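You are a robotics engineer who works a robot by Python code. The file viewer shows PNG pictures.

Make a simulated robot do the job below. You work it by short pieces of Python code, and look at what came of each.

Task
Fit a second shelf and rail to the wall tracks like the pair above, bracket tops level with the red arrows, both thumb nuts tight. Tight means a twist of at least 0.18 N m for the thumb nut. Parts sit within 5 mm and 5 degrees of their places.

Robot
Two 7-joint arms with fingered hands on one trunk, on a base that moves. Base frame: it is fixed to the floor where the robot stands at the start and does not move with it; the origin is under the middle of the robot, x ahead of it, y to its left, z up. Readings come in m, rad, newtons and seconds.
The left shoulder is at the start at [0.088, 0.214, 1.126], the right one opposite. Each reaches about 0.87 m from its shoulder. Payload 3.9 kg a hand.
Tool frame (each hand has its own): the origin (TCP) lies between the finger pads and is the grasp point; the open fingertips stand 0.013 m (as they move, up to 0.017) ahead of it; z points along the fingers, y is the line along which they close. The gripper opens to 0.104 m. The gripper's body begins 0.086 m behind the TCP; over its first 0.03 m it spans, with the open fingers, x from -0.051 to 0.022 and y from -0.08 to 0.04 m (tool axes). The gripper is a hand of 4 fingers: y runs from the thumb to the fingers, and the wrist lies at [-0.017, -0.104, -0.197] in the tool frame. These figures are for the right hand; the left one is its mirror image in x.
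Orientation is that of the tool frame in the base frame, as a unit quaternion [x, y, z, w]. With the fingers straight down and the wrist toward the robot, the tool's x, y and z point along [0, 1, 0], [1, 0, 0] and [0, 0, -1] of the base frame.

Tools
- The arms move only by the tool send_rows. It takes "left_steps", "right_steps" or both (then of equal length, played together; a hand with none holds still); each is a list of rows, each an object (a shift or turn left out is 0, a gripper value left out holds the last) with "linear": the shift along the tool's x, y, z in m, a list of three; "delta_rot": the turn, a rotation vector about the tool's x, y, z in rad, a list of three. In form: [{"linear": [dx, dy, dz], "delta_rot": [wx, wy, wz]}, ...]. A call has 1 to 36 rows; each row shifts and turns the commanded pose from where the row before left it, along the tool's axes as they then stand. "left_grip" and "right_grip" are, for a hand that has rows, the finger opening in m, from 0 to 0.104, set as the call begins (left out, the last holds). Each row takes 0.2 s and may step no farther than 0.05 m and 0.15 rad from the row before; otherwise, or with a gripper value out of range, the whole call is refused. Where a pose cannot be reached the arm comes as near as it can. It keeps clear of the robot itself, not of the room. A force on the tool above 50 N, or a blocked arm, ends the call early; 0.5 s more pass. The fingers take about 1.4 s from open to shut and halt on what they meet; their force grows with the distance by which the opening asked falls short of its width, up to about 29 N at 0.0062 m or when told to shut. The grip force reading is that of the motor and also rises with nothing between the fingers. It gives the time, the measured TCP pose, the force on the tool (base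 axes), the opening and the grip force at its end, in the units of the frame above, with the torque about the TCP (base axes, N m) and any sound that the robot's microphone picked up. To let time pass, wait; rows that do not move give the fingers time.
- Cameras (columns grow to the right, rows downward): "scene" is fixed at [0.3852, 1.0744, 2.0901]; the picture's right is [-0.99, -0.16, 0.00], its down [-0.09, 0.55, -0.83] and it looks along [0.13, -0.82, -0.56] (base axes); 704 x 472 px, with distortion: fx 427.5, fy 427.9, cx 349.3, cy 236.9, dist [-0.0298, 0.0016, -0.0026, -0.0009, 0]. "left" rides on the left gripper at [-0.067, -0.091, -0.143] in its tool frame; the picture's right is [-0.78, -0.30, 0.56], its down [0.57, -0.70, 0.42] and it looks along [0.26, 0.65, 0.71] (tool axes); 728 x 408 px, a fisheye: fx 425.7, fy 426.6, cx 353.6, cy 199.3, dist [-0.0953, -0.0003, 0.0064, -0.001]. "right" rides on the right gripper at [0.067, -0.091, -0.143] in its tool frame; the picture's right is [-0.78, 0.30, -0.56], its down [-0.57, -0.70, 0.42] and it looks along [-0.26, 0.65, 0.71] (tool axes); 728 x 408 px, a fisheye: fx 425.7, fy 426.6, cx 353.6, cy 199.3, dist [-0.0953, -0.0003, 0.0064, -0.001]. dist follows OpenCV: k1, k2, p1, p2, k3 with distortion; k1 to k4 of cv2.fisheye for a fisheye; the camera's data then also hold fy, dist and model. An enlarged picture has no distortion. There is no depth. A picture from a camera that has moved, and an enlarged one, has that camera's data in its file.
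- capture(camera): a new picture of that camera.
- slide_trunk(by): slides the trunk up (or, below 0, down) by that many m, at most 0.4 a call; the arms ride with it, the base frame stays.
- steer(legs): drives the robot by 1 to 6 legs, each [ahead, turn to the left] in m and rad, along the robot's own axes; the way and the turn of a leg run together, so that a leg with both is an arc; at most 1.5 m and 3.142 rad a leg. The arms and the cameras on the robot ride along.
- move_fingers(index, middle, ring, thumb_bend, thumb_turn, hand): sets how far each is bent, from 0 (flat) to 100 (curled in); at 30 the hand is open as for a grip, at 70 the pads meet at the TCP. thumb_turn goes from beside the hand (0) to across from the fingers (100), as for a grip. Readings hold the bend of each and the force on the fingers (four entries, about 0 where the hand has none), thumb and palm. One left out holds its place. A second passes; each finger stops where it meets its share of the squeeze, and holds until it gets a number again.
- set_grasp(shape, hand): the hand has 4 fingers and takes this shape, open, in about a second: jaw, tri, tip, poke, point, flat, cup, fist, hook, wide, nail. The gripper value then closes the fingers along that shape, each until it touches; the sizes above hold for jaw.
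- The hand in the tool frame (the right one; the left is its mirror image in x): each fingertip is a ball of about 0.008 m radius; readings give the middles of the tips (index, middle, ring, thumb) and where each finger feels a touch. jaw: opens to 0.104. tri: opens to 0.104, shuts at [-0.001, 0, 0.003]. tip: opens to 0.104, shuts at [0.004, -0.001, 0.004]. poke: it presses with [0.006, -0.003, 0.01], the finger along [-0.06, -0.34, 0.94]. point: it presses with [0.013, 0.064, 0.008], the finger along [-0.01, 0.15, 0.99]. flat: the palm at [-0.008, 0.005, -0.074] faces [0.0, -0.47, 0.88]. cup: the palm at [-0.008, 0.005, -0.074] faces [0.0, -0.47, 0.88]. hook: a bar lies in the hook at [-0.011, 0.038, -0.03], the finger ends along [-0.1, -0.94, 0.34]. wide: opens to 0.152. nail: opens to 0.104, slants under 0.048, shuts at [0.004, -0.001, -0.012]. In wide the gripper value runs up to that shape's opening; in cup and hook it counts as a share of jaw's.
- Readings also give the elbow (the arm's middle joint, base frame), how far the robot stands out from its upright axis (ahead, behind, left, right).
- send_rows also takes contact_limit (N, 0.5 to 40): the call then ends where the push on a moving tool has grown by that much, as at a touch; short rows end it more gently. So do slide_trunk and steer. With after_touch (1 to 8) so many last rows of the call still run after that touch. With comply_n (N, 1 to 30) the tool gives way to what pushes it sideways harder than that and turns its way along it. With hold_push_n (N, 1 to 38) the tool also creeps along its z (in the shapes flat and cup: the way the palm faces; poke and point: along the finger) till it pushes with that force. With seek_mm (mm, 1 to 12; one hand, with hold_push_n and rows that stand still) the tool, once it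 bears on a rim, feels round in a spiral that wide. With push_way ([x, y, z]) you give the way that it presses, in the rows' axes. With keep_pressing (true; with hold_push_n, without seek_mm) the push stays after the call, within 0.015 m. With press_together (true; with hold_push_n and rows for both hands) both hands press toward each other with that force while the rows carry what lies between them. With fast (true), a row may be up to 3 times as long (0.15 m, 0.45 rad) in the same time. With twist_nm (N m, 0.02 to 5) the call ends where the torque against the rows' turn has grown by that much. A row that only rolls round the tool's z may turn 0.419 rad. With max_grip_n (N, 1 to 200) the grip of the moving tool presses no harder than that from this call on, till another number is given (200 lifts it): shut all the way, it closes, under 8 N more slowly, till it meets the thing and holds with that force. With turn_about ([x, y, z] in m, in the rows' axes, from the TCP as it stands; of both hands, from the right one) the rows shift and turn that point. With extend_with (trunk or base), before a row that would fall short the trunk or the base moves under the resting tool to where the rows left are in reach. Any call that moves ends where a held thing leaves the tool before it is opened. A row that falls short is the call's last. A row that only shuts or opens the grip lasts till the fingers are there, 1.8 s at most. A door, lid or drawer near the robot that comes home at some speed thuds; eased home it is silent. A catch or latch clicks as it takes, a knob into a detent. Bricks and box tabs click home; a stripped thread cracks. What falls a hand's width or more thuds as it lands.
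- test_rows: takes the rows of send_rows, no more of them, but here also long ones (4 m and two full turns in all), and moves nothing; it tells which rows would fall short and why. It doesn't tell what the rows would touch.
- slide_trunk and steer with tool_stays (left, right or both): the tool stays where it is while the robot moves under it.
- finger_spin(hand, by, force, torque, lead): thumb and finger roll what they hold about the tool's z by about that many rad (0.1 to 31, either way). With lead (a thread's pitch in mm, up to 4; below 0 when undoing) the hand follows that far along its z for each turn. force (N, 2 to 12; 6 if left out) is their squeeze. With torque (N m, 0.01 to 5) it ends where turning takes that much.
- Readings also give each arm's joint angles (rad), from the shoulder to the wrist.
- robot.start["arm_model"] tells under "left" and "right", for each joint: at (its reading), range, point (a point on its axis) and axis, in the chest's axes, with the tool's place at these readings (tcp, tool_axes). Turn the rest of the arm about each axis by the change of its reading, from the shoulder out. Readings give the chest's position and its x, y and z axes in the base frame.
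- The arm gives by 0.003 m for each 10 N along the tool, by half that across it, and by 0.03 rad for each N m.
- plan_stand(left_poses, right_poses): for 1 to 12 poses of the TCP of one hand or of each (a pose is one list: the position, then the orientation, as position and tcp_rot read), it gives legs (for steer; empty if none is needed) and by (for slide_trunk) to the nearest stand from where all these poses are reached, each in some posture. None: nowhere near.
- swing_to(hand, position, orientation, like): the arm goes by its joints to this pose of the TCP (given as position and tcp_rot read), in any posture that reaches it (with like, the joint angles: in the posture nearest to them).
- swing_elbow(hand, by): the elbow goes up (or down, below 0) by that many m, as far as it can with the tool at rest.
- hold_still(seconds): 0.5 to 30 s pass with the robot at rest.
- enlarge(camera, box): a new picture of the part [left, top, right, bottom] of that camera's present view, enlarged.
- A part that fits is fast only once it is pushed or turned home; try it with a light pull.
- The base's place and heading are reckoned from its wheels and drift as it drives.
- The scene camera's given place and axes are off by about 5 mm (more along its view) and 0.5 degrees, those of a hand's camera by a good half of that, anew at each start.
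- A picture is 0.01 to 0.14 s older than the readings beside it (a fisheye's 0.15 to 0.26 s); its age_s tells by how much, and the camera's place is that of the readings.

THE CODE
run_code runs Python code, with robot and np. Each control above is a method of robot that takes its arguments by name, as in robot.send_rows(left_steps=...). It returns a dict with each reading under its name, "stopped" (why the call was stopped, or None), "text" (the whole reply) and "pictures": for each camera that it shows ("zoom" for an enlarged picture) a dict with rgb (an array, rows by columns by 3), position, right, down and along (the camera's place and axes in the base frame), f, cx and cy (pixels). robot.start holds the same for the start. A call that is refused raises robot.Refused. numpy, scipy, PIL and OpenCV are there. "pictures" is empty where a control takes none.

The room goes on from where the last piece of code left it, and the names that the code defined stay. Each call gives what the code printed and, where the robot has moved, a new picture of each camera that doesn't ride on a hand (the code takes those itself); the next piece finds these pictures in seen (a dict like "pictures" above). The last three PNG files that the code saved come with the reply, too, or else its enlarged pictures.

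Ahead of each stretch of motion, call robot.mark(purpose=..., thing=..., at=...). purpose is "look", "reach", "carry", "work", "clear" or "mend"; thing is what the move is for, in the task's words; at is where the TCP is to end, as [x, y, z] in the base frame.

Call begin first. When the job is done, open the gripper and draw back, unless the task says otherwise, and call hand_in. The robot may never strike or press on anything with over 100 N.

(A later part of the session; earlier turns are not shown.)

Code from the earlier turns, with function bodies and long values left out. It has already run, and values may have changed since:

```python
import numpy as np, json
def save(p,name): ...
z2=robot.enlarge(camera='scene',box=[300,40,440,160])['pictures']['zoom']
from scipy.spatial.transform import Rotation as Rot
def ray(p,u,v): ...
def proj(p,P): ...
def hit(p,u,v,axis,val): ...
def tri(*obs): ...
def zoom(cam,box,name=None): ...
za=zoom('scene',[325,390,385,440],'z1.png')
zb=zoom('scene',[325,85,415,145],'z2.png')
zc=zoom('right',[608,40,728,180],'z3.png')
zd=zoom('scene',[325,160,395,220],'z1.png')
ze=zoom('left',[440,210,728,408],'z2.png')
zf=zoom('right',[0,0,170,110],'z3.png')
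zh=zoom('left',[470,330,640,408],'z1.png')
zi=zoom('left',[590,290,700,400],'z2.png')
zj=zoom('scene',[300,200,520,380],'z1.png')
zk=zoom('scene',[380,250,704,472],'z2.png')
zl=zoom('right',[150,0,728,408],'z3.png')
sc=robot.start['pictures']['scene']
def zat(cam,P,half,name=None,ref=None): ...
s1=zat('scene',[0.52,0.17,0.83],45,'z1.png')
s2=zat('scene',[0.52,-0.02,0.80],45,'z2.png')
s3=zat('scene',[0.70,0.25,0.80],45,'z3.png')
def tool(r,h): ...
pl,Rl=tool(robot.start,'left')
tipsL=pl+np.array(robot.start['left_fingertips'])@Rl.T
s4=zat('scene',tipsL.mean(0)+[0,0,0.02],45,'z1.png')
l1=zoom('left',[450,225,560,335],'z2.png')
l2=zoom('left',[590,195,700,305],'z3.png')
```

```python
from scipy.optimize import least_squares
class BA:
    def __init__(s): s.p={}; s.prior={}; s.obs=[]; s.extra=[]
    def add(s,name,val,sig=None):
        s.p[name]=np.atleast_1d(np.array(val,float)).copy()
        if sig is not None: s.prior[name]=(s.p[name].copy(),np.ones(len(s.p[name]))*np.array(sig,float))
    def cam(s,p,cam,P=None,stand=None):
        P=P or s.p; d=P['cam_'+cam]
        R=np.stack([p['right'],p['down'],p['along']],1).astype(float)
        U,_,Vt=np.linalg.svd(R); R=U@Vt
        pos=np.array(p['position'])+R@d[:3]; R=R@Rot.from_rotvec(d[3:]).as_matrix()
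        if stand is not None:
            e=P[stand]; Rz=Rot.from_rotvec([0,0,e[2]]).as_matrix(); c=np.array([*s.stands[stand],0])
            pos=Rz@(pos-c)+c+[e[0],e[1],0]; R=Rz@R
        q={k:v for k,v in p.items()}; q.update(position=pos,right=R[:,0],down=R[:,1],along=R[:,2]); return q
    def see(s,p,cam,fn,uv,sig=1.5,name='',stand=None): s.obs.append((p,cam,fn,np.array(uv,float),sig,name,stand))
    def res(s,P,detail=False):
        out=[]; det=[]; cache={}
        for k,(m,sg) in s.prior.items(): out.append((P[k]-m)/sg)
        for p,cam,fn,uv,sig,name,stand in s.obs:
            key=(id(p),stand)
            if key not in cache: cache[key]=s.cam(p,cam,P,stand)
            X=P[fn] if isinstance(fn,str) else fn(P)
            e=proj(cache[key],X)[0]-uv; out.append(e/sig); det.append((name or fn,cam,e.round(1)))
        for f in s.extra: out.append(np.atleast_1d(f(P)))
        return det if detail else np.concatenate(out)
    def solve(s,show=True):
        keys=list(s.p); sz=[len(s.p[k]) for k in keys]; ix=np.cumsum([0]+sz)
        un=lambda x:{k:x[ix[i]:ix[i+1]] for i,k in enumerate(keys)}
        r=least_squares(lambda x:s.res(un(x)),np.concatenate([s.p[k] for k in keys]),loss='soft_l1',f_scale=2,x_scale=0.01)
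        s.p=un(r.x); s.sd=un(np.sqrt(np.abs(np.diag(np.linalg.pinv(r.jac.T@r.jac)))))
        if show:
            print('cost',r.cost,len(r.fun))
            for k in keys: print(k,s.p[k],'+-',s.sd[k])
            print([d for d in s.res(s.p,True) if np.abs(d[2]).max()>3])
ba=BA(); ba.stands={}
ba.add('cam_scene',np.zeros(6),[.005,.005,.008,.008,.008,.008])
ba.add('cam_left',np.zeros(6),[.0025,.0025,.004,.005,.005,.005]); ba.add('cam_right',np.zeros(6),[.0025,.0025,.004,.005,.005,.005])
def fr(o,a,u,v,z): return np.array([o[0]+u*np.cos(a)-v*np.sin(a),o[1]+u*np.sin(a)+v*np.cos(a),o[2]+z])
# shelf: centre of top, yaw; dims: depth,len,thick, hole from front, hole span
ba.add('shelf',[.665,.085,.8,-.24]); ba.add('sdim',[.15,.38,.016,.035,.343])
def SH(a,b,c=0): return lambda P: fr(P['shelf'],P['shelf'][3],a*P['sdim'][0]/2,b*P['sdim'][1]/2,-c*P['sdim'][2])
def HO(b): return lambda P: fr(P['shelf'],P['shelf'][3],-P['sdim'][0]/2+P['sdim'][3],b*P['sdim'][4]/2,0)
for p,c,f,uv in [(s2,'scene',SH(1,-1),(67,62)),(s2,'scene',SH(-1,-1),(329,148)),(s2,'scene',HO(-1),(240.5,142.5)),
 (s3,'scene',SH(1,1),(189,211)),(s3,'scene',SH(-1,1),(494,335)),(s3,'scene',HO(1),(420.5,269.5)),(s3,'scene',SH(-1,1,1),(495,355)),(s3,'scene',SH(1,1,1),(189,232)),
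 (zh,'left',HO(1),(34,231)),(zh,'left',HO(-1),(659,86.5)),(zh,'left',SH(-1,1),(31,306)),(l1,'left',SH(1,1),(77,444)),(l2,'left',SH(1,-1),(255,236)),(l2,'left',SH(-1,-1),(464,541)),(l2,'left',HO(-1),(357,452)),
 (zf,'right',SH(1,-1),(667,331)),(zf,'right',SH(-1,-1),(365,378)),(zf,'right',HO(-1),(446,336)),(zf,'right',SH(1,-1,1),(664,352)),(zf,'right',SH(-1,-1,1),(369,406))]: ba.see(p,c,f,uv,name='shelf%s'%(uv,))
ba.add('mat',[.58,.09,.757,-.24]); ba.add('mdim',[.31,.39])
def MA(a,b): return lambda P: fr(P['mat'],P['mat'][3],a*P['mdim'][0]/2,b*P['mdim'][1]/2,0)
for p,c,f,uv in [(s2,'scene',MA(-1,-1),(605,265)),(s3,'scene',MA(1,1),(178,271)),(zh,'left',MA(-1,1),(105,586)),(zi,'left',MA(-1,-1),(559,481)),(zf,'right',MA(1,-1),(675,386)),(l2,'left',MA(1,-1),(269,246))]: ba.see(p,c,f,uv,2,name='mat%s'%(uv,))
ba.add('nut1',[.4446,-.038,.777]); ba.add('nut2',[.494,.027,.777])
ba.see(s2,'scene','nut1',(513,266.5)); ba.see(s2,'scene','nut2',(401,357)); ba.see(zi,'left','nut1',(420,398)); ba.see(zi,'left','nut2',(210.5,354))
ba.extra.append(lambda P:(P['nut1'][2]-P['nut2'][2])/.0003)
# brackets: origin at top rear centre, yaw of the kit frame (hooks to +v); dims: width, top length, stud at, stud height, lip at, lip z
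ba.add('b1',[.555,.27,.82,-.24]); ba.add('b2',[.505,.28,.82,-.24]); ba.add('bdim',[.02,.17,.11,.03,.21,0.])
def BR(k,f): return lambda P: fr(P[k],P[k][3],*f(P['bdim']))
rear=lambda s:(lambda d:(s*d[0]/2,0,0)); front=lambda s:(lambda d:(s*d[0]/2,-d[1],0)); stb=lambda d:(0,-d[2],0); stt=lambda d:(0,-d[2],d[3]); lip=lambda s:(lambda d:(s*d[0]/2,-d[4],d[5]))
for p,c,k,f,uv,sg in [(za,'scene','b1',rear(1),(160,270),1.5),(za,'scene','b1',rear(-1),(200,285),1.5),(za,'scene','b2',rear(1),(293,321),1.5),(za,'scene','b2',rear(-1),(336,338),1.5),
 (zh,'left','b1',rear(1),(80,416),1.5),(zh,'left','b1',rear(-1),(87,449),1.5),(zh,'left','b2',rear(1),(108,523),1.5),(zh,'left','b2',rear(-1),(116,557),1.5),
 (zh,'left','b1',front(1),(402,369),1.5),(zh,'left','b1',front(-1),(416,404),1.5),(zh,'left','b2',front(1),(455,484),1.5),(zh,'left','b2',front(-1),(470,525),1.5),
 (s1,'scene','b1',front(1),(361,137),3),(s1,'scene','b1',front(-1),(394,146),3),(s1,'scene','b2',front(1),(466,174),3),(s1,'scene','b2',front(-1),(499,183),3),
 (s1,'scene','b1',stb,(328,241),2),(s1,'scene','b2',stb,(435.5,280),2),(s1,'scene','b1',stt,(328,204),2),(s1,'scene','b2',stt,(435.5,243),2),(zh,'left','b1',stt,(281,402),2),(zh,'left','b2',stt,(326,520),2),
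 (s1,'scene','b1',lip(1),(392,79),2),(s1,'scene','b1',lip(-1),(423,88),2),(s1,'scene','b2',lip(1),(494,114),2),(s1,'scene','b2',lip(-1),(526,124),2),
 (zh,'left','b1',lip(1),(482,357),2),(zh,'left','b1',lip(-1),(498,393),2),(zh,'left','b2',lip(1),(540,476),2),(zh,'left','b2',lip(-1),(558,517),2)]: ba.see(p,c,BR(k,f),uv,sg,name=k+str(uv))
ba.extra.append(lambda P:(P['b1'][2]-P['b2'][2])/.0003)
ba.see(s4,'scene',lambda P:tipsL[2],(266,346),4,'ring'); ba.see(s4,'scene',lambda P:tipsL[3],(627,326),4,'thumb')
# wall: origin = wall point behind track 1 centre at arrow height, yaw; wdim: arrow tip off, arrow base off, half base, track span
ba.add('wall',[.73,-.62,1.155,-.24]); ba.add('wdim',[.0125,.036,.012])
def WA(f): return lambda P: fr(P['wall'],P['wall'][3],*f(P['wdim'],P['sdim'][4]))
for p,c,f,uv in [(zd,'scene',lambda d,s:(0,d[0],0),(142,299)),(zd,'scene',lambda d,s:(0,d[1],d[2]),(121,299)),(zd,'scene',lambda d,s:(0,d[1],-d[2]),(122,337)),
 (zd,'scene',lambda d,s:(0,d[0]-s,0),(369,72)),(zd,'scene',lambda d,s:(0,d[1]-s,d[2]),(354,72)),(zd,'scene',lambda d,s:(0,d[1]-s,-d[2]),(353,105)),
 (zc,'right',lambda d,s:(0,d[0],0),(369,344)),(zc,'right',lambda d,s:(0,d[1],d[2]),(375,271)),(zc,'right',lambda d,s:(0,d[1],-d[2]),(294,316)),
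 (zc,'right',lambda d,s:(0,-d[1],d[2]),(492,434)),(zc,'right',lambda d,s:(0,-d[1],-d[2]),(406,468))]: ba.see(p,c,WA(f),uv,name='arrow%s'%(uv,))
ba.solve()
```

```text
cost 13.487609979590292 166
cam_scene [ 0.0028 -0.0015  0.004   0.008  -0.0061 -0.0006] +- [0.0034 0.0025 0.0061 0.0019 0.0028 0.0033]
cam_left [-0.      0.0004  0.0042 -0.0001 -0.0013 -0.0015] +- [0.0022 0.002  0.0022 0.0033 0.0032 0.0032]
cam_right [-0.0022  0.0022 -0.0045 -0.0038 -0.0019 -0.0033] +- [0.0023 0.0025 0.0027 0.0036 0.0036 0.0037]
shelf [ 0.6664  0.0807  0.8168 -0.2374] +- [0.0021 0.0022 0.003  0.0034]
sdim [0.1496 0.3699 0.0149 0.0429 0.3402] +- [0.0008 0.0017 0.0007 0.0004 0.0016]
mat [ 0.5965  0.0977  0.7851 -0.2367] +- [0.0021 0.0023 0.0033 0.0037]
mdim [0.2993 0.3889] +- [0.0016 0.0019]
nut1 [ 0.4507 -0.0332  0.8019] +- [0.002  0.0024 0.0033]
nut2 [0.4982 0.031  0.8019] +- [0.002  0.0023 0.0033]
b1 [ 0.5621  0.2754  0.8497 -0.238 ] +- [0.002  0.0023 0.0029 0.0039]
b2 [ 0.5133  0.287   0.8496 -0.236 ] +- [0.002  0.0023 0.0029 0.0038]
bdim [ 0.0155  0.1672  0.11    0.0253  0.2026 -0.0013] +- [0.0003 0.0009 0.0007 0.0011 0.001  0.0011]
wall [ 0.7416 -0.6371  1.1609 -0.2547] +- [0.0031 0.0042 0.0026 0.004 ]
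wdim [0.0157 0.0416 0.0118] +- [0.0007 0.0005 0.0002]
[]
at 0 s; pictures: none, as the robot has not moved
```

```python
def C(p,cam,stand=None): return ba.cam(p,cam,None,stand)
def loc(X,k):
    o=ba.p[k]; a=o[3]; d=np.array(X)-o[:3]
    return np.array([d[0]*np.cos(a)+d[1]*np.sin(a),-d[0]*np.sin(a)+d[1]*np.cos(a),d[2]])
def hitl(p,u,v,k,axis,val):
    o,d=ray(p,u,v); ol=loc(o,k); dl=loc(o+d,k)-ol
    return ol+dl*(val-ol[axis])/dl[axis]
zr1=zoom('right',[660,70,728,130],'z1.png')
zs1=zat('scene',[0.51,0.29,0.825],18,'z2.png',ref=C(sc,'scene'))
zs2=zat('scene',[0.72,-0.63,1.15],22,'z3.png',ref=C(sc,'scene'))
q=C(zb,'scene')
for n,uv,vv in [('shelf rear top',(91,208),.015),('shelf front top',(359,245),.015),('front bot',(359,275),.015),('rear bot',(92,238),.015),('br rear bot',(97,354),.008),('cap',(416,310),.03),('lip top',(457,288),.008),('lip bot',(443,340),.008),('nut top',(293,194),0),('nut bot',(293,228),0),('br top end',(388,273),.008)]:
    print(n,hitl(q,*uv,'wall',1,vv))
print(zr1['f'],zs1['f'],zs2['f'])
```

```text
shelf rear top [-0.025   0.015   0.4002]
shelf front top [-0.174   0.015   0.3999]
front bot [-0.1745  0.015   0.3847]
rear bot [-0.0252  0.015   0.3846]
br rear bot [-0.0235  0.008   0.32  ]
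cap [-0.2112  0.03    0.3763]
lip top [-0.2245  0.008   0.3826]
lip bot [-0.2182  0.008   0.355 ]
nut top [-0.1316  0.      0.4162]
nut bot [-0.1319  0.      0.3989]
br top end [-0.1874  0.008   0.3853]
1222.4 6497.4 6497.4
at 0 s; pictures: z1.png, z2.png, z3.png
```

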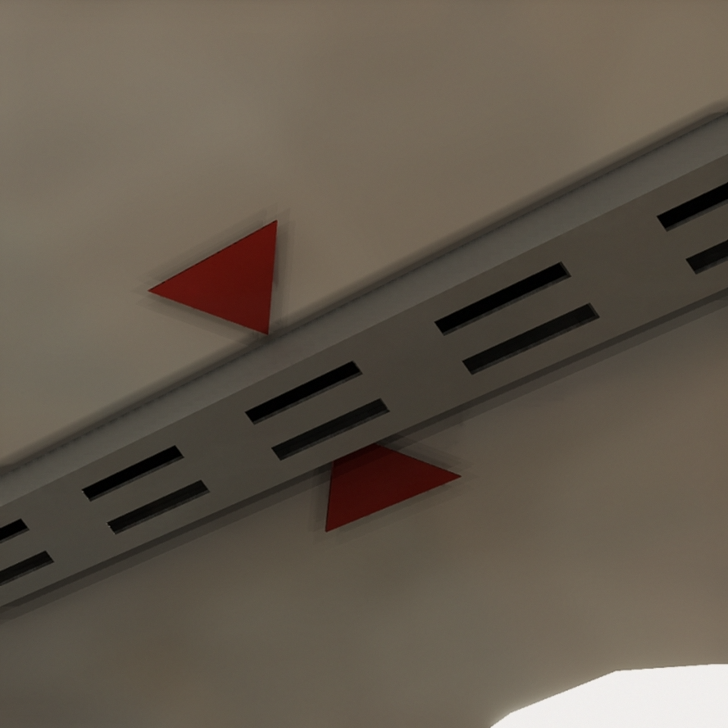

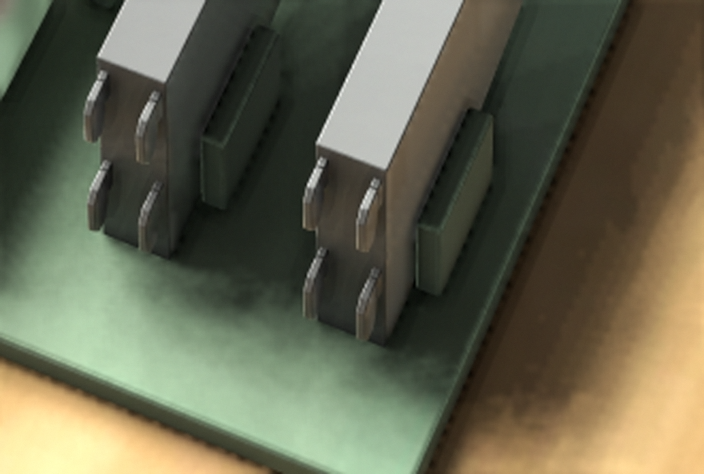

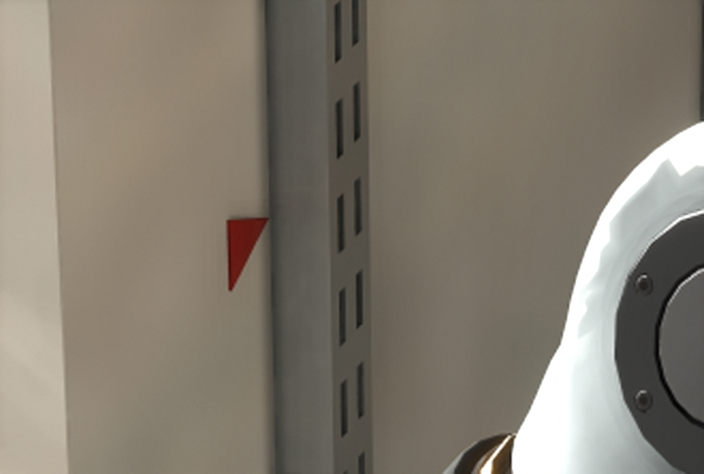

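```python
q=C(zr1,'right')
for dep in (-0.022,-0.024):
  print('dep',dep)
  for n,uv in [('L0 tl',(563,262)),('L0 tr',(570,276)),('L0 bl',(435,321)),('L0 br',(443,335)),('R0 tl',(591,303)),('R0 tr',(599,317)),('R0 bl',(463,361)),('R0 br',(470,374)),
             ('L1 tl',(355,361)),('L1 tr',(362,373)),('L1 bl',(245,412)),('L1 br',(252,423)),('R1 tl',(383,399)),('R1 tr',(389,410)),('R1 bl',(272,449)),('R1 br',(279,460)),
             ('L2 tl',(177,446)),('L2 bl',(82,490)),('edge L',(400,314)),('edge R',(500,390))]:
    print(n,hitl(q,*uv,'wall',0,dep))
q=C(zs2,'scene')
for uv in [(342,287),(342,347),(340,193),(340,255),(338,98),(339,158)]: print('sc slot',hitl(q,*uv,'wall',1,0.005))
print('sc edge',hitl(q,330,280,'wall',1,0.0125),hitl(q,272,280,'wall',1,0.0125),hitl(q,371,280,'wall',1,-0.0125))
q=C(zs1,'scene')
for n,uv,ax,val in [('rear tl',(317,146),1,0),('rear tr',(386,171),1,0),('rear br',(384,345),1,0),('rear bl',(317,319),1,0),('hook root',(377,178),1,0),('hook root L',(323,158),1,0),('hook2 root',(376,268),1,0),('hook2 rootL',(323,247),1,0),
   ('hook tip top',(360,214),0,-0.005),('hook tip bot',(360,250),0,-0.005),('hook bot in',(369,246),0,-0.005),('hook2 tip top',(360,303),0,-0.005),('hook2 tip bot',(360,339),0,-0.005),('cheek top',(429,226),0,-0.012),('cheek top2',(484,111),0,-0.012)]:
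    print(n,hitl(q,*uv,'b2',ax,val))
q=C(zh,'left')
for uv in [(95,525),(95,529),(108,524),(103,552),(103,556),(115,552)]: print('hook top',hitl(q,*uv,'b2',2,-0.002))
for uv,z in [((470,483),-0.008),((485,522),-0.008),((526,477),-0.0013),((541,519),-0.0013)]: print('cradle',hitl(q,*uv,'b2',2,z))
```

```text
dep -0.022
L0 tl [-0.022   0.0087  0.0384]
L0 tr [-0.022   0.005   0.0381]
L0 bl [-0.022   0.0091  0.0197]
L0 br [-0.022   0.0051  0.0195]
R0 tl [-0.022  -0.003   0.0384]
R0 tr [-0.022  -0.0069  0.0382]
R0 bl [-0.022  -0.003   0.0196]
R0 br [-0.022  -0.0067  0.0194]
L1 tl [-0.022   0.0087  0.0067]
L1 tr [-0.022   0.0051  0.0065]
L1 bl [-0.022   0.009  -0.0121]
L1 br [-0.022   0.0055 -0.0123]
R1 tl [-0.022  -0.0034  0.0068]
R1 tr [-0.022  -0.0066  0.0066]
R1 bl [-0.022  -0.0032 -0.0122]
R1 br [-0.022  -0.0068 -0.0123]
L2 tl [-0.022   0.0085 -0.025 ]
L2 bl [-0.022   0.0088 -0.0438]
edge L [-0.022   0.0145  0.0162]
edge R [-0.022  -0.0135  0.0215]
dep -0.024
L0 tl [-0.024   0.0096  0.0381]
L0 tr [-0.024   0.0059  0.0378]
L0 bl [-0.024   0.01    0.0194]
L0 br [-0.024   0.006   0.0192]
R0 tl [-0.024  -0.0021  0.038 ]
R0 tr [-0.024  -0.006   0.0379]
R0 bl [-0.024  -0.002   0.0194]
R0 br [-0.024  -0.0058  0.0191]
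L1 tl [-0.024   0.0095  0.0065]
L1 tr [-0.024   0.006   0.0063]
L1 bl [-0.024   0.0098 -0.0122]
L1 br [-0.024   0.0064 -0.0124]
R1 tl [-0.024  -0.0024  0.0066]
R1 tr [-0.024  -0.0057  0.0064]
R1 bl [-0.024  -0.0023 -0.0123]
R1 br [-0.024  -0.0058 -0.0124]
L2 tl [-0.024   0.0094 -0.025 ]
L2 bl [-0.024   0.0097 -0.0438]
edge L [-0.024   0.0154  0.016 ]
edge R [-0.024  -0.0125  0.0213]
sc slot [-0.0196  0.005  -0.0243]
sc slot [-0.0192  0.005  -0.0452]
sc slot [-0.0196  0.005   0.0078]
sc slot [-0.0192  0.005  -0.0134]
sc slot [-0.0195  0.005   0.0396]
sc slot [-0.0195  0.005   0.0196]
sc edge [-0.0193  0.0125 -0.0182] [ 0.0002  0.0125 -0.0226] [-0.021  -0.0125 -0.0304]
rear tl [ 0.0078  0.     -0.0008]
rear tr [-0.0077  0.     -0.0001]
rear br [-0.0074  0.     -0.063 ]
rear bl [ 0.008   0.     -0.0633]
hook root [-0.0057  0.     -0.0038]
hook root L [ 0.0065  0.     -0.0042]
hook2 root [-0.0055  0.     -0.0361]
hook2 rootL [ 0.0066  0.     -0.0361]
hook tip top [-0.005   0.0074 -0.0062]
hook tip bot [-0.005   0.0074 -0.019 ]
hook bot in [-0.005   0.0026 -0.0247]
hook2 tip top [-0.005   0.0074 -0.0381]
hook2 tip bot [-0.005   0.0074 -0.0512]
cheek top [-0.012  -0.0135 -0.0368]
cheek top2 [-0.012  -0.0447 -0.0401]
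hook top [ 0.0071  0.008  -0.002 ]
hook top [ 0.0053  0.0086 -0.002 ]
hook top [ 0.0069  0.0008 -0.002 ]
hook top [-0.0051  0.0076 -0.002 ]
hook top [-0.0068  0.0082 -0.002 ]
hook top [-0.0056  0.0012 -0.002 ]
cradle [ 0.0077 -0.1742 -0.008 ]
cradle [-0.0077 -0.1732 -0.008 ]
cradle [ 0.0079 -0.1974 -0.0013]
cradle [-0.0082 -0.1955 -0.0013]
at 0 s; pictures: none, as the robot has not moved
```

```python
q=C(z2,'scene')
print('ward upper',hitl(q,390,32,'wall',0,-0.01),'lower',hitl(q,375,347,'wall',0,-0.01),'corner',hitl(q,456,420,'wall',0,0),'recess',hitl(q,140,300,'wall',0,0))
q=C(zj,'scene'); qr=C(zl,'right'); qs=C(sc,'scene')
print('low shelf',hitl(q,155,203,'wall',0,-0.022), 'track bottom',hitl(q,163,228,'wall',0,-0.022))
for z in (-0.5,-0.45,-0.4): print(z,hitl(qr,178,329,'wall',2,z),hitl(qr,416,560,'wall',2,z),hitl(q,305,243,'wall',2,z),hitl(q,155,203,'wall',2,z))
zt=0.78-ba.p['wall'][2]; z0=-ba.p['wall'][2]
print('table',hitl(q,113,254,'wall',2,zt),hitl(q,335,322,'wall',2,zt),hitl(q,419,402,'wall',2,zt),hitl(qr,0,325,'wall',2,zt),hitl(qs,394,470,'wall',2,zt))
print('sill',loc(tri((q,157,185),(qr,250,187))[0],'wall'))
print('leg',hitl(qr,48,337,'wall',2,z0),hitl(qr,135,265,'wall',2,z0))
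print('basket',loc(tri((q,455,270),(qr,205,557))[0],'wall'),hitl(qr,165,548,'wall',2,z0),hitl(qr,80,715,'wall',2,z0))
print('bin',hitl(qr,222,455,'wall',2,z0+.02))
qk=C(zk,'scene'); print('wardrobe',hitl(qk,672,352,'wall',2,z0),hitl(qk,405,260,'wall',2,z0), 'side wall',hitl(qr,245,570,'wall',2,z0))
print('start',loc([0,0,0],'wall'),'shelf',loc(ba.p['shelf'][:3],'wall'),'b1',loc(ba.p['b1'][:3],'wall'),'b2',loc(ba.p['b2'][:3],'wall'),loc(ba.p['nut1'],'wall'),loc(ba.p['nut2'],'wall'))
print('rail cap',loc(tri((C(zf,'right'),299,417),(C(s2,'scene'),377,176),(C(l2,'left'),506,610))[0],'shelf'),hitl(C(s3,'scene'),549,379,'shelf',1,0.195),hitl(C(zf,'right'),299,417,'shelf',1,-0.195))
print('chest bottom',hitl(qk,300,290,'wall',1,0.58))
AM=robot.start['arm_model']
def fk(h,qv,full=False):
    m=AM[h]; R=np.eye(3); t=np.zeros(3); pts=[]; axs=[]
    for i in range(7):
        p=np.array(m['point'][i]); a=np.array(m['axis'][i]); a=a/np.linalg.norm(a)
        pts.append(R@p+t); axs.append(R@a)
        Ri=Rot.from_rotvec(a*(qv[i]-m['at'][i])).as_matrix()
        t=t+R@(p-Ri@p); R=R@Ri
    T=R@np.array(m['tcp'])+t; Rt=R@np.array(m['tool_axes']).T
    return (T,Rt,np.array(pts),np.array(axs)) if full else (T,Rt)
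def ik(h,T,Rt,q0,it=60,center=0.05):
    rg=np.array(AM[h]['range']); qv=np.array(q0,float); mid=rg.mean(1); hw=(rg[:,1]-rg[:,0])/2
    for k in range(it):
        t,R,pts,axs=fk(h,qv,True)
        e=np.r_[T-t,0.3*Rot.from_matrix(Rt@R.T).as_rotvec()]
        J=np.vstack([np.cross(axs,t-pts).T,0.3*axs.T])
        Jp=J.T@np.linalg.inv(J@J.T+1e-4*np.eye(6))
        g=-((qv-mid)/hw)**3*center*4 if k<it-6 else np.zeros(7)
        dq=Jp@e+(np.eye(7)-Jp@J)@g; dq*=min(1,0.3/(np.abs(dq).max()+1e-9))
        qv=np.clip(qv+dq,rg[:,0],rg[:,1])
    t,R,pts,axs=fk(h,qv,True)
    err=np.linalg.norm(T-t)+0.3*np.linalg.norm(Rot.from_matrix(Rt@R.T).as_rotvec())
    return qv,err,np.minimum(qv-rg[:,0],rg[:,1]-qv).min(),pts
print(fk('right',robot.start['right_joint angles']))
```

```text
ward upper [-0.01   -0.4993  0.558 ] lower [-0.01   -0.483   0.1713] corner [ 0.     -0.8888 -0.0789] recess [0.     0.1426 0.4155]
low shelf [-0.022   0.0619 -0.4267] track bottom [-0.022   0.0294 -0.5144]
-0.5 [-0.3033  0.077  -0.5   ] [-0.294  -0.7015 -0.5   ] [-0.3002 -0.0268 -0.5   ] [ 0.0189 -0.0193 -0.5   ]
-0.45 [-0.3209  0.0908 -0.45  ] [-0.3125 -0.6038 -0.45  ] [-0.3169  0.0288 -0.45  ] [-0.009   0.0361 -0.45  ]
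-0.4 [-0.3384  0.1045 -0.4   ] [-0.331  -0.5062 -0.4   ] [-0.3336  0.0844 -0.4   ] [-0.0369  0.0914 -0.4   ]
table [-0.0418  0.2703 -0.3809] [-0.4493  0.2701 -0.3809] [-0.6168  0.3784 -0.3809] [-0.4668  0.2638 -0.3809] [-0.6181  0.8819 -0.3809]
sill [-0.0905  0.1811 -0.2897]
leg [-0.4088  0.2636 -1.1609] [-0.0026  0.2549 -1.1609]
basket [-0.5354 -0.4065 -0.8035] [-0.6007 -0.5197 -1.1609] [-0.8895 -0.4934 -1.1609]
bin [-0.3119 -0.5729 -1.1409]
wardrobe [-1.9439 -0.4536 -1.1609] [-1.306  -0.4874 -1.1609] side wall [-0.5158 -0.8657 -1.1609]
start [-0.8782  0.4297 -1.1609] shelf [-0.2537  0.6757 -0.3441] b1 [-0.4036  0.8379 -0.3113] b2 [-0.4538  0.8368 -0.3113] [-0.4337  0.5111 -0.359 ] [-0.404   0.5853 -0.359 ]
rail cap [-0.1008 -0.1865 -0.0122] [-0.106  0.195  0.002] [-0.1042 -0.195  -0.003 ]
chest bottom [-0.9188  0.58   -0.1993]
(array([ 0.4367, -0.3878, -0.1154]), array([[-0.0012,  1.    ,  0.0006],
       [ 1.    ,  0.0012,  0.0001],
       [ 0.0001,  0.0006, -1.    ]]))
at 0 s; pictures: none, as the robot has not moved
```

```python
from scipy.interpolate import CubicSpline, PchipInterpolator
from scipy.spatial.transform import RotationSpline, Slerp
S={'r':robot.start}
def Rz(a): return Rot.from_rotvec([0,0,a]).as_matrix()
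def Ry(a): return Rot.from_rotvec([0,a,0]).as_matrix()
def Rx(a): return Rot.from_rotvec([a,0,0]).as_matrix()
DOWN=np.array([[0,1,0],[1,0,0],[0,0,-1.]])
def path(p0,R0,wps,vmax=0.04,wmax=0.12,n=None):
    P=[np.array(p0)]+[np.array(w[0],float) for w in wps]; Rs=[R0]+[w[1] for w in wps]
    d=[max(np.linalg.norm(P[i+1]-P[i])/vmax,Rot.from_matrix(Rs[i].T@Rs[i+1]).magnitude()/wmax,1e-3) for i in range(len(wps))]
    s=np.r_[0,np.cumsum(d)]
    fp=PchipInterpolator(s,np.array(P)) if len(wps)>1 else (lambda t:P[0]+(P[1]-P[0])*t/s[1])
    fR=Slerp(s,Rot.from_matrix(np.array(Rs)))
    N=n or max(1,int(np.ceil(s[-1]+(1.5 if s[-1]>2 else 0))))
    w=np.minimum(1,np.minimum(np.arange(N)+1,N-np.arange(N))/2.5); t=np.cumsum(w)/w.sum()*s[-1]; t=np.minimum(t,s[-1])
    return [(np.array(fp(x)),fR(x).as_matrix()) for x in t]
def torows(p0,R0,ps):
    rows=[]; p,R=np.array(p0),R0
    for P,Q in ps:
        rows.append({'linear':[float(x) for x in R.T@(P-p)],'delta_rot':[float(x) for x in Rot.from_matrix(R.T@Q).as_rotvec()]}); p,R=P,Q
    return rows
def mkrows(tg,vmax=0.04,wmax=0.12,n=None,start=None):
    st={h:(start or {}).get(h) or tool(S['r'],h) for h in tg}
    N=n or max(len(path(*st[h],tg[h],vmax,wmax)) for h in tg)
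    while True:
        rows={h:torows(*st[h],path(*st[h],tg[h],vmax,wmax,N)) for h in tg}
        if all(np.linalg.norm(r['linear'])<0.0495 and np.linalg.norm(r['delta_rot'])<0.148 for h in tg for r in rows[h]): return rows
        N+=1
def brief(r,hs=('left','right')):
    print('t',r['clock'],'stopped',r['stopped'],'base',r['robot x, y, heading'],'chest',r['chest position'])
    for h in hs: print(h,r[h+'_position'],r[h+'_tcp_rot'],'F',r[h+'_wrist_force'],'T',r[h+'_ft_torque'],'open',r[h+'_opening'],'gf',r[h+'_gripper_force'],'ff',r[h+'_finger forces'],'q',r[h+'_joint angles'],'el',r[h+'_elbow'])
def upd(r,hs=('left','right'),show=True):
    S['r']={**S['r'],**r}
    if show: brief(S['r'],hs)
    extra=[k for k in r if k not in robot.start]
    if extra: print({k:r[k] for k in extra})
    return r
def go(tg,vmax=0.04,wmax=0.12,n=None,test=False,start=None,**kw):
    rows=mkrows(tg,vmax,wmax,n,start); args={h+'_steps':rows[h] for h in rows}
    if test: print(len(list(rows.values())[0]),robot.test_rows(**args)['text']); return
    r=upd(robot.send_rows(**args,**kw),tuple(tg))
    for h in tg:
        p,R=tool(r,h); print(h,'err mm',((p-tg[h][-1][0])*1e3).round(1),'rot',Rot.from_matrix(R@tg[h][-1][1].T).as_rotvec().round(4))
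    return r
TILT=np.radians(25)
def bgrasp(k,h,up=0):
    b=ba.p[k]; R=Rz(b[3])@DOWN@Ry(TILT)
    return fr(b,b[3],0,-0.072 if h=='right' else -0.085,(-0.014 if h=='right' else -0.022)+up),R
print(bgrasp('b1','right'),bgrasp('b2','left'))
def sim(h,wps,chest,yaw,q0,st):
    out=[]; qv=q0
    for P,Q in path(*st,wps):
        qv,err,mg,pts=ik(h,Rz(-yaw)@(P-chest),Rz(-yaw)@Q,qv,it=14)
        out.append((err,mg))
    print(h,'maxerr %.4f minmargin %.2f'%(max(o[0] for o in out),min(o[1] for o in out[2:])),'q',qv.round(2),'elbow',Rz(yaw)@pts[3]+chest,'wrist',Rz(yaw)@pts[5]+chest); return qv
ch=np.array([0,0,1.0966])
Rc=Rz(-np.pi/2)@DOWN@Ry(TILT)
for h,k,car in (('right','b1',[0.45,-0.25,1.1]),('left','b2',[0.45,0.1,1.1])):
    g=bgrasp(k,h); qv=sim(h,[bgrasp(k,h,0.12),g],ch,0,robot.start[h+'_joint angles'],tool(robot.start,h))
    qv=sim(h,[bgrasp(k,h,0.12),(np.array(car),Rc)],ch,0,qv,g)
    w=ba.p['wall']; yaw=w[3]-0.15; c2=fr(w,w[3],-0.72,-0.05,0); c2[2]=1.15
    qv=sim(h,[(fr(w,w[3],-0.1,0 if h=='left' else -0.34,-0.015),Rz(w[3])@Rc)],c2,yaw,qv,(c2+Rz(yaw)@(np.array(car)-ch),Rz(yaw)@Rc))
go({'right':[bgrasp('b1','right',0.12),bgrasp('b1','right')]},test=True)
go({'left':[bgrasp('b2','left',0.12),bgrasp('b2','left')]},test=True)
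```

```text
(array([0.5452, 0.2054, 0.8357]), array([[ 0.2137,  0.9718,  0.0996],
       [ 0.8808, -0.2358,  0.4107],
       [ 0.4226,  0.    , -0.9063]])) (array([0.4934, 0.2044, 0.8276]), array([[ 0.2119,  0.9723,  0.0988],
       [ 0.8812, -0.2339,  0.4109],
       [ 0.4226,  0.    , -0.9063]]))
right maxerr 0.0318 minmargin 0.00 q [ 1.04  0.19 -1.24  1.61  0.31 -1.41  1.96] elbow [ 0.3378 -0.2014  0.9597] wrist [0.4205 0.1346 1.0068]
right maxerr 0.0048 minmargin 0.00 q [ 2.01  1.59 -1.46  2.51  1.6  -2.01  2.92] elbow [ 0.1864 -0.4566  1.252 ] wrist [ 0.3538 -0.1467  1.2727]
right maxerr 0.0000 minmargin 0.07 q [ 1.8   1.06 -1.46  1.78  1.23 -1.82  2.56] elbow [ 0.1745 -0.9668  1.2792] wrist [ 0.4905 -0.8151  1.317 ]
left maxerr 0.0157 minmargin 0.00 q [ 0.79  1.29 -1.22  2.41  0.37 -1.43  1.07] elbow [0.2211 0.4734 1.0548] wrist [0.376  0.1629 1.0129]
left maxerr 0.0339 minmargin 0.00 q [ 1.    1.39 -0.31  2.38  1.88 -1.23 -0.41] elbow [0.2213 0.477  1.1297] wrist [0.3821 0.2044 1.2852]
left maxerr 0.0000 minmargin 0.36 q [ 1.2   1.2  -0.63  1.9   1.69 -1.24 -0.59] elbow [ 0.4606 -0.2095  1.1806] wrist [ 0.6054 -0.4938  1.3312]
27 every row is in reach
right fingertips at the last pose, as now bent (base frame): [[0.605, 0.204, 0.839], [0.602, 0.183, 0.828], [0.595, 0.161, 0.822], [0.487, 0.22, 0.835]]
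16 every row is in reach
left fingertips at the last pose, as now bent (base frame): [[0.549, 0.18, 0.821], [0.555, 0.201, 0.83], [0.56, 0.22, 0.844], [0.436, 0.218, 0.828]]
at 0 s; pictures: scene
```

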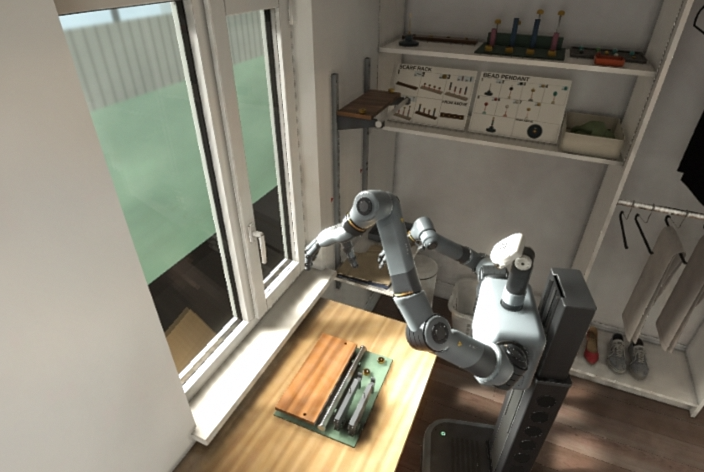

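```python
w=ba.p['wall']
def best(h,P,Q,chest,yaw,seeds):
    o=[]
    for q0 in seeds:
        qv,err,mg,pts=ik(h,Rz(-yaw)@(P-chest),Rz(-yaw)@Q,q0,it=50)
        if err<0.002: o.append((mg,qv,Rz(yaw)@pts[3]+chest))
    return max(o,key=lambda x:x[0]) if o else None
seeds=[[1.2,.8,-1,1.7,1,-1.4,1.9],[.8,.6,0,1.7,1,-1,1],[1.2,1.2,-.6,1.9,1.7,-1.2,-.5]]
for tl in (10,25,40,55):
  for (uu,vv,hd,zz) in ((-0.72,-0.05,-0.15,1.2),(-0.72,0.03,-0.5,1.2),(-0.72,0.03,-0.5,1.3),(-0.68,0.05,-0.7,1.3)):
    c2=fr(w,w[3],uu,vv,0); c2[2]=zz; Q=Rz(w[3]-np.pi/2)@DOWN@Ry(np.radians(tl)); s=''
    for h in ('right','left'):
        b=best(h,fr(w,w[3],-0.1,0 if h=='left' else -0.34,-0.015),Q,c2,w[3]+hd,seeds)
        s+=' | %s'%(('%.2f '%b[0]+str(b[1].round(1))) if b else None)
    print(tl,uu,vv,hd,zz,s)
  for h,k in (('right','b1'),('left','b2')):
    b=best(h,bgrasp(k,h)[0],Rz(ba.p[k][3])@DOWN@Ry(np.radians(tl)),ch,0,seeds); print('  kit',h,b)
```

```text
10 -0.72 -0.05 -0.15 1.2  | 0.15 [ 1.8  0.9 -1.5  1.6  1.4 -1.9  2.4] | 0.66 [ 1.2  1.1 -0.7  1.7  1.8 -1.3 -0.6]
10 -0.72 0.03 -0.5 1.2  | 0.22 [ 1.7  0.4 -1.3  1.   1.1 -1.8  2. ] | 0.56 [ 0.8  1.4 -0.3  2.   1.8 -1.3 -0.4]
10 -0.72 0.03 -0.5 1.3  | 0.26 [ 1.5  0.4 -1.2  1.1  0.9 -1.7  2.1] | 0.48 [ 0.5  1.3 -0.3  2.   1.6 -1.2 -0.5]
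10 -0.68 0.05 -0.7 1.3  | 0.33 [ 1.6  0.2 -1.3  1.   0.9 -1.7  2. ] | 0.25 [-0.2  1.4  0.4  2.3  1.6 -1.2 -0.3]
  kit right (np.float64(0.47496332503628413), array([ 1.2981,  0.1205, -1.3533,  1.4719,  0.599 , -1.5322,  1.9207]), array([ 0.3603, -0.1623,  1.0214]))
  kit left (np.float64(0.11681948735031433), array([ 0.3714,  1.2296, -0.7183,  2.3965,  0.5053, -1.2842,  0.9059]), array([0.1667, 0.4824, 1.0028]))
25 -0.72 -0.05 -0.15 1.2  | 0.13 [ 1.5  1.  -1.3  1.8  1.  -1.9  2.6] | 0.56 [ 1.   1.2 -0.6  2.   1.6 -1.2 -0.6]
25 -0.72 0.03 -0.5 1.2  | 0.25 [ 1.5  0.5 -1.1  1.4  0.8 -1.8  2.2] | 0.35 [ 0.6  1.5 -0.2  2.2  1.6 -1.1 -0.4]
25 -0.72 0.03 -0.5 1.3  | 0.26 [ 1.2  0.4 -0.9  1.3  0.4 -1.7  2.1] | 0.30 [ 0.3  1.4 -0.2  2.2  1.3 -1.  -0.4]
25 -0.68 0.05 -0.7 1.3  | 0.33 [ 1.3  0.2 -1.   1.3  0.5 -1.7  2.1] | 0.08 [-0.3  1.3  0.4  2.4  1.2 -1.1 -0.3]
  kit right (np.float64(0.517893254853333), array([ 0.9372,  0.1165, -1.1492,  1.5881,  0.2018, -1.4367,  1.8532]), array([ 0.3187, -0.1905,  0.9327]))
  kit left (np.float64(0.14365180755073048), array([ 0.4555,  1.0791, -0.8719,  2.3696,  0.2489, -1.5498,  0.8266]), array([0.1936, 0.4574, 0.9717]))
40 -0.72 -0.05 -0.15 1.2  | 0.17 [ 0.8 -0.1 -0.1  1.7 -0.7 -1.8  1.6] | 0.36 [ 0.9  1.2 -0.5  2.2  1.3 -1.  -0.6]
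40 -0.72 0.03 -0.5 1.2  | 0.28 [ 1.   0.1 -0.4  1.4 -0.2 -1.7  1.9] | 0.18 [ 0.3  1.5 -0.1  2.3  1.3 -1.  -0.3]
40 -0.72 0.03 -0.5 1.3  | 0.43 [ 0.8  0.1 -0.5  1.4 -0.3 -1.6  2. ] | 0.16 [ 0.2  1.4 -0.2  2.3  0.9 -0.9 -0.3]
40 -0.68 0.05 -0.7 1.3  | 0.45 [ 1.   0.1 -0.8  1.4 -0.1 -1.6  2.1] | 0.01 [ 0.6  2.3 -1.   2.5  0.1 -0.2  0.9]
  kit right (np.float64(0.47670719403563383), array([ 0.6372,  0.0753, -1.0127,  1.6528, -0.0695, -1.2093,  1.8058]), array([ 0.2591, -0.1996,  0.8711]))
  kit left (np.float64(0.25878960901710757), array([ 0.3275,  0.7415, -0.8405,  2.2474, -0.1822, -1.7483,  0.4864]), array([0.1824, 0.3956, 0.8893]))
55 -0.72 -0.05 -0.15 1.2  | 0.36 [ 0.6 -0.  -0.2  1.8 -0.7 -1.6  1.8] | 0.23 [ 0.7  1.2 -0.5  2.3  0.9 -0.9 -0.5]
55 -0.72 0.03 -0.5 1.2  | 0.47 [ 0.9  0.1 -0.5  1.6 -0.3 -1.5  2. ] | 0.07 [ 0.1  1.5 -0.   2.4  0.8 -0.9 -0.2]
55 -0.72 0.03 -0.5 1.3  | 0.44 [ 0.7  0.  -0.5  1.5 -0.5 -1.3  2.1] | 0.13 [ 0.2  1.7 -0.5  2.4  0.2 -0.6  0.3]
55 -0.68 0.05 -0.7 1.3  | 0.40 [ 0.7 -0.  -0.7  1.5 -0.4 -1.3  2.1] | None
  kit right (np.float64(0.44030314851063546), array([ 0.4104,  0.0389, -0.9286,  1.6657, -0.2381, -0.9018,  1.8301]), array([ 0.2034, -0.2011,  0.837 ]))
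  kit left (np.float64(0.36258968050011386), array([ 0.1224,  0.3613, -0.7403,  2.0655, -0.7294, -1.6445,  0.0852]), array([0.1296, 0.3051, 0.8239]))
at 0 s; pictures: none, as the robot has not moved
```

```python
g=bgrasp('b1','right')
robot.mark(purpose='reach',thing='bracket',at=[float(x) for x in g[0]])
pre=bgrasp('b1','right',0.085)
go({'right':[(pre[0]+[-0.02,-0.1,0.04],pre[1]),pre]},vmax=0.045,right_grip=0.032)
print(S['r']['right_fingertips'])
c1=robot.capture(camera='right')['pictures']['right']; save(c1,'r.png')
r1=zoom('right',[60,60,380,380],'z1.png')
```

```text
t 3.4 stopped None base [0.0018, 0.0013, -0.003] chest [-0.0003, -0.0005, 1.0967]
right [0.4994, -0.0232, 0.9738] [0.755, 0.636, 0.125, -0.096] F [0.1, 0.1, 0.1] T [0.04, 0.0, -0.01] open 0.0319 gf 0.1 ff [0.1, 0.1, 0.1, 0.0, 0.1, 0.0] q [-1.155, 2.559, 1.312, 2.309, 1.063, -0.983, 2.044] el [0.2422, -0.392, 1.2427]
{'right hand out of reach, approached as far as the arm can': 'row 10 (row 10: joint 1, 2 at its end (1 is at the shoulder); short by 0.026 m and 0.017 rad)', "right joints allow a turn about the tool's z of": [0.0, -0.873]}
right err mm [ -45.8 -228.6   53.1] rot [-0.1203  0.0107  0.0641]
[[0.0085, 0.0232, 0.0041], [-0.0111, 0.0238, 0.0034], [-0.032, 0.0236, 0.0009], [0.0, -0.0252, 0.0029]]
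at 3 s; pictures: scene, r.png, z1.png
```

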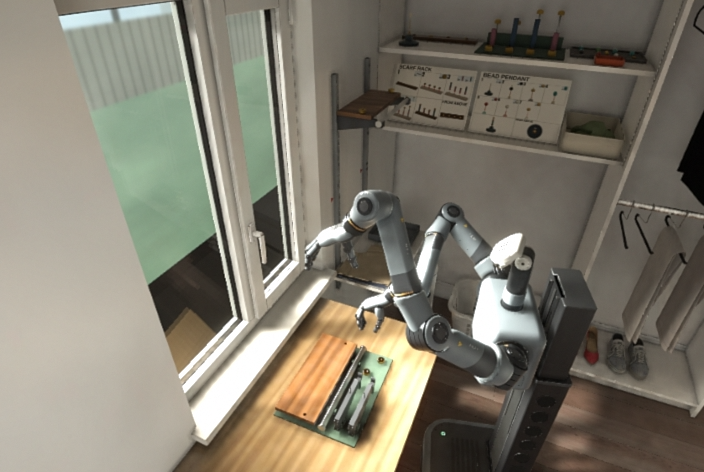

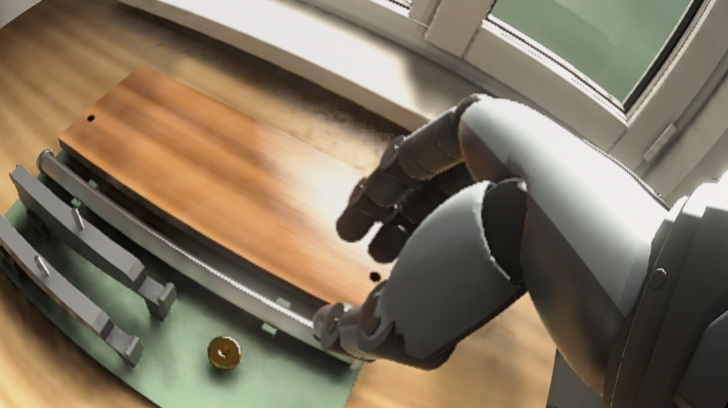

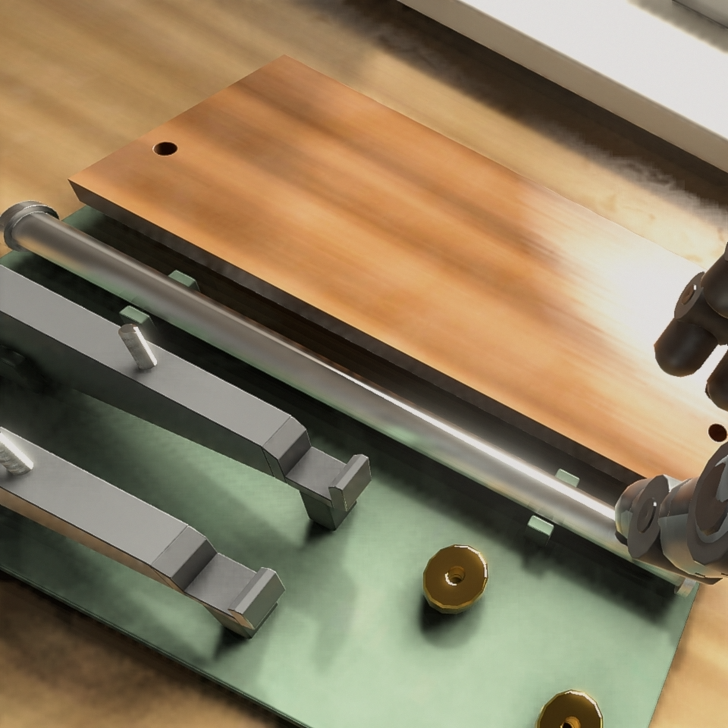

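```python
for f,uv,sg in [(SH(1,1),(285,54),1.5),(SH(-1,1),(68,181),1.5),(HO(1),(165,148.5),1),(HO(-1),(718,433),1.5),('nut2',(455,575),1.5),('nut1',(570,724),2),
  (BR('b1',front(1)),(291,416),2),(BR('b1',front(-1)),(263,447),2),(BR('b2',front(1)),(187,524),2),(BR('b2',front(-1)),(152,566),2),(BR('b1',stt),(127,329),2),(BR('b1',stb),(146,361),2),
  (BR('b1',lip(1)),(369,457),2),(BR('b1',lip(-1)),(341,490),2),(BR('b2',lip(1)),(276,571),2),(BR('b2',lip(-1)),(243,614),2)]: ba.see(r1,'right',f,uv,sg,name='r1%s'%(uv,))
ba.solve()
g=bgrasp('b1','right',0.14)
qt,err,mg,pts=ik('right',g[0]-ch,g[1],[1.2,0.12,-1.2,1.55,0.4,-1.5,1.9]); print(qt,err,mg)
q0=np.array(S['r']['right_joint angles'])
for s in np.linspace(0,1,11):
    T,R,pts,_=fk('right',q0+s*(qt-q0),True); print(s.round(1),T+ch,pts[3]+ch,pts[5]+ch,R[:,2])
```

```text
cost 23.963077885018038 198
cam_scene [ 0.0094 -0.002  -0.0005  0.0081 -0.0121 -0.0062] +- [0.0029 0.0023 0.004  0.0016 0.0022 0.0023]
cam_left [-0.0014  0.0005  0.0025 -0.0044 -0.0049 -0.0074] +- [0.002  0.002  0.0019 0.0029 0.0027 0.0026]
cam_right [-0.0025  0.0006 -0.0025 -0.0005 -0.002  -0.0062] +- [0.0016 0.0017 0.0022 0.0025 0.0027 0.002 ]
shelf [ 0.6664  0.0827  0.8167 -0.2286] +- [0.0018 0.0017 0.0024 0.0016]
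sdim [0.1499 0.371  0.0148 0.0429 0.3414] +- [0.0005 0.0009 0.0006 0.0004 0.0009]
mat [ 0.5962  0.0991  0.7851 -0.2283] +- [0.0019 0.0019 0.0026 0.0024]
mdim [0.3001 0.39  ] +- [0.0012 0.0014]
nut1 [ 0.4514 -0.0329  0.8026] +- [0.0019 0.0018 0.0026]
nut2 [0.4981 0.0318 0.8026] +- [0.0019 0.0018 0.0026]
b1 [ 0.5602  0.2772  0.8501 -0.2297] +- [0.0017 0.0019 0.0023 0.0028]
b2 [ 0.5112  0.2884  0.8501 -0.2283] +- [0.0017 0.002  0.0023 0.0027]
bdim [ 0.0155  0.1679  0.11    0.0253  0.2032 -0.0015] +- [0.0003 0.0006 0.0005 0.0009 0.0006 0.0008]
wall [ 0.7482 -0.6373  1.1612 -0.2463] +- [0.0022 0.0021 0.0021 0.003 ]
wdim [0.0159 0.042  0.0119] +- [0.0007 0.0004 0.0002]
[]
[ 1.4043  0.3077 -1.1742  1.7388  0.6846 -1.5276  2.0159] 6.67147382266043e-16 0.4795315560583453
0.0 [ 0.4999 -0.0234  0.9725] [ 0.2424 -0.3926  1.2418] [ 0.3813 -0.0815  1.1525] [ 0.0665  0.3061 -0.9497]
0.1 [ 0.5723 -0.1641  1.0442] [ 0.1821 -0.4319  1.257 ] [ 0.4125 -0.1719  1.1998] [ 0.3193  0.2071 -0.9247]
0.2 [ 0.593  -0.3005  1.1032] [ 0.1274 -0.4678  1.2387] [ 0.4176 -0.2686  1.2375] [ 0.4867  0.1427 -0.8618]
0.3 [ 0.5865 -0.4085  1.1182] [ 0.0928 -0.4959  1.1919] [ 0.4109 -0.3554  1.2454] [ 0.5788  0.1377 -0.8038]
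0.4 [ 0.5847 -0.4649  1.0863] [ 0.0884 -0.5111  1.1284] [ 0.4137 -0.4134  1.2202] [ 0.614   0.2045 -0.7623]
0.5 [ 0.606  -0.4536  1.0301] [ 0.1169 -0.5082  1.0637] [ 0.4396 -0.4254  1.1763] [ 0.5974  0.3336 -0.7293]
0.6 [ 0.6442 -0.3723  0.9809] [ 0.1723 -0.4839  1.0135] [ 0.4849 -0.3812  1.1371] [ 0.5206  0.4892 -0.6998]
0.7 [ 0.6746 -0.2354  0.9589] [ 0.2418 -0.4374  0.9888] [ 0.5283 -0.2827  1.1208] [ 0.383   0.616  -0.6883]
0.8 [ 0.6706 -0.0718  0.9631] [ 0.3088 -0.3711  0.9937] [ 0.5414 -0.1456  1.1294] [ 0.2175  0.6586 -0.7204]
0.9 [0.6226 0.0849 0.9755] [ 0.3575 -0.2909  1.0245] [0.5046 0.0036 1.1467] [ 0.0948  0.586  -0.8048]
1.0 [0.5438 0.2071 0.9761] [ 0.3773 -0.2046  1.0707] [0.4197 0.1353 1.1473] [ 0.0962  0.4115 -0.9063]
at 3 s; pictures: none, as the robot has not moved
```

```python
def quat(R): return [float(x) for x in Rot.from_matrix(R).as_quat()]
def fl(x): return [float(v) for v in x]
g=bgrasp('b1','right',0.125)
robot.mark(purpose='reach',thing='bracket',at=fl(bgrasp('b1','right')[0]))
try:
    upd(robot.swing_to(hand='right',position=fl(g[0]),orientation=quat(g[1]),like=[1.3,0.25,-1.15,1.72,0.6,-1.5,2.0]))
    c2=robot.capture(camera='right')['pictures']['right']; save(c2,'r.png')
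    r2=zoom('right',[100,100,408,408],'z1.png')
except robot.Refused as e: print('refused',e)
```

```text
t 9.1 stopped None base [0.0018, 0.0013, -0.003] chest [0.0001, -0.0007, 1.0962]
left [0.5856, 0.1585, 1.3886] [0.706, 0.708, 0.0, -0.001] F [-0.2, -0.8, 0.4] T [-0.01, 0.01, -0.01] open 0.1038 gf 0.0 ff [0.0, 0.0, 0.0, 0.0, 0.0, 0.0] q [2.042, 0.766, -0.703, 1.025, 1.196, -2.011, 0.607] el [0.3164, 0.2794, 1.2929]
right [0.5447, 0.2073, 0.9608] [0.763, 0.609, 0.171, -0.133] F [0.0, 0.0, -0.1] T [0.04, -0.02, 0.0] open 0.0322 gf 0.0 ff [0.0, 0.0, 0.0, 0.0, 0.0, 0.0] q [1.29, 0.246, -1.119, 1.723, 0.564, -1.566, 1.944] el [0.3711, -0.1972, 1.0351]
at 9 s; pictures: scene, r.png, z1.png
```

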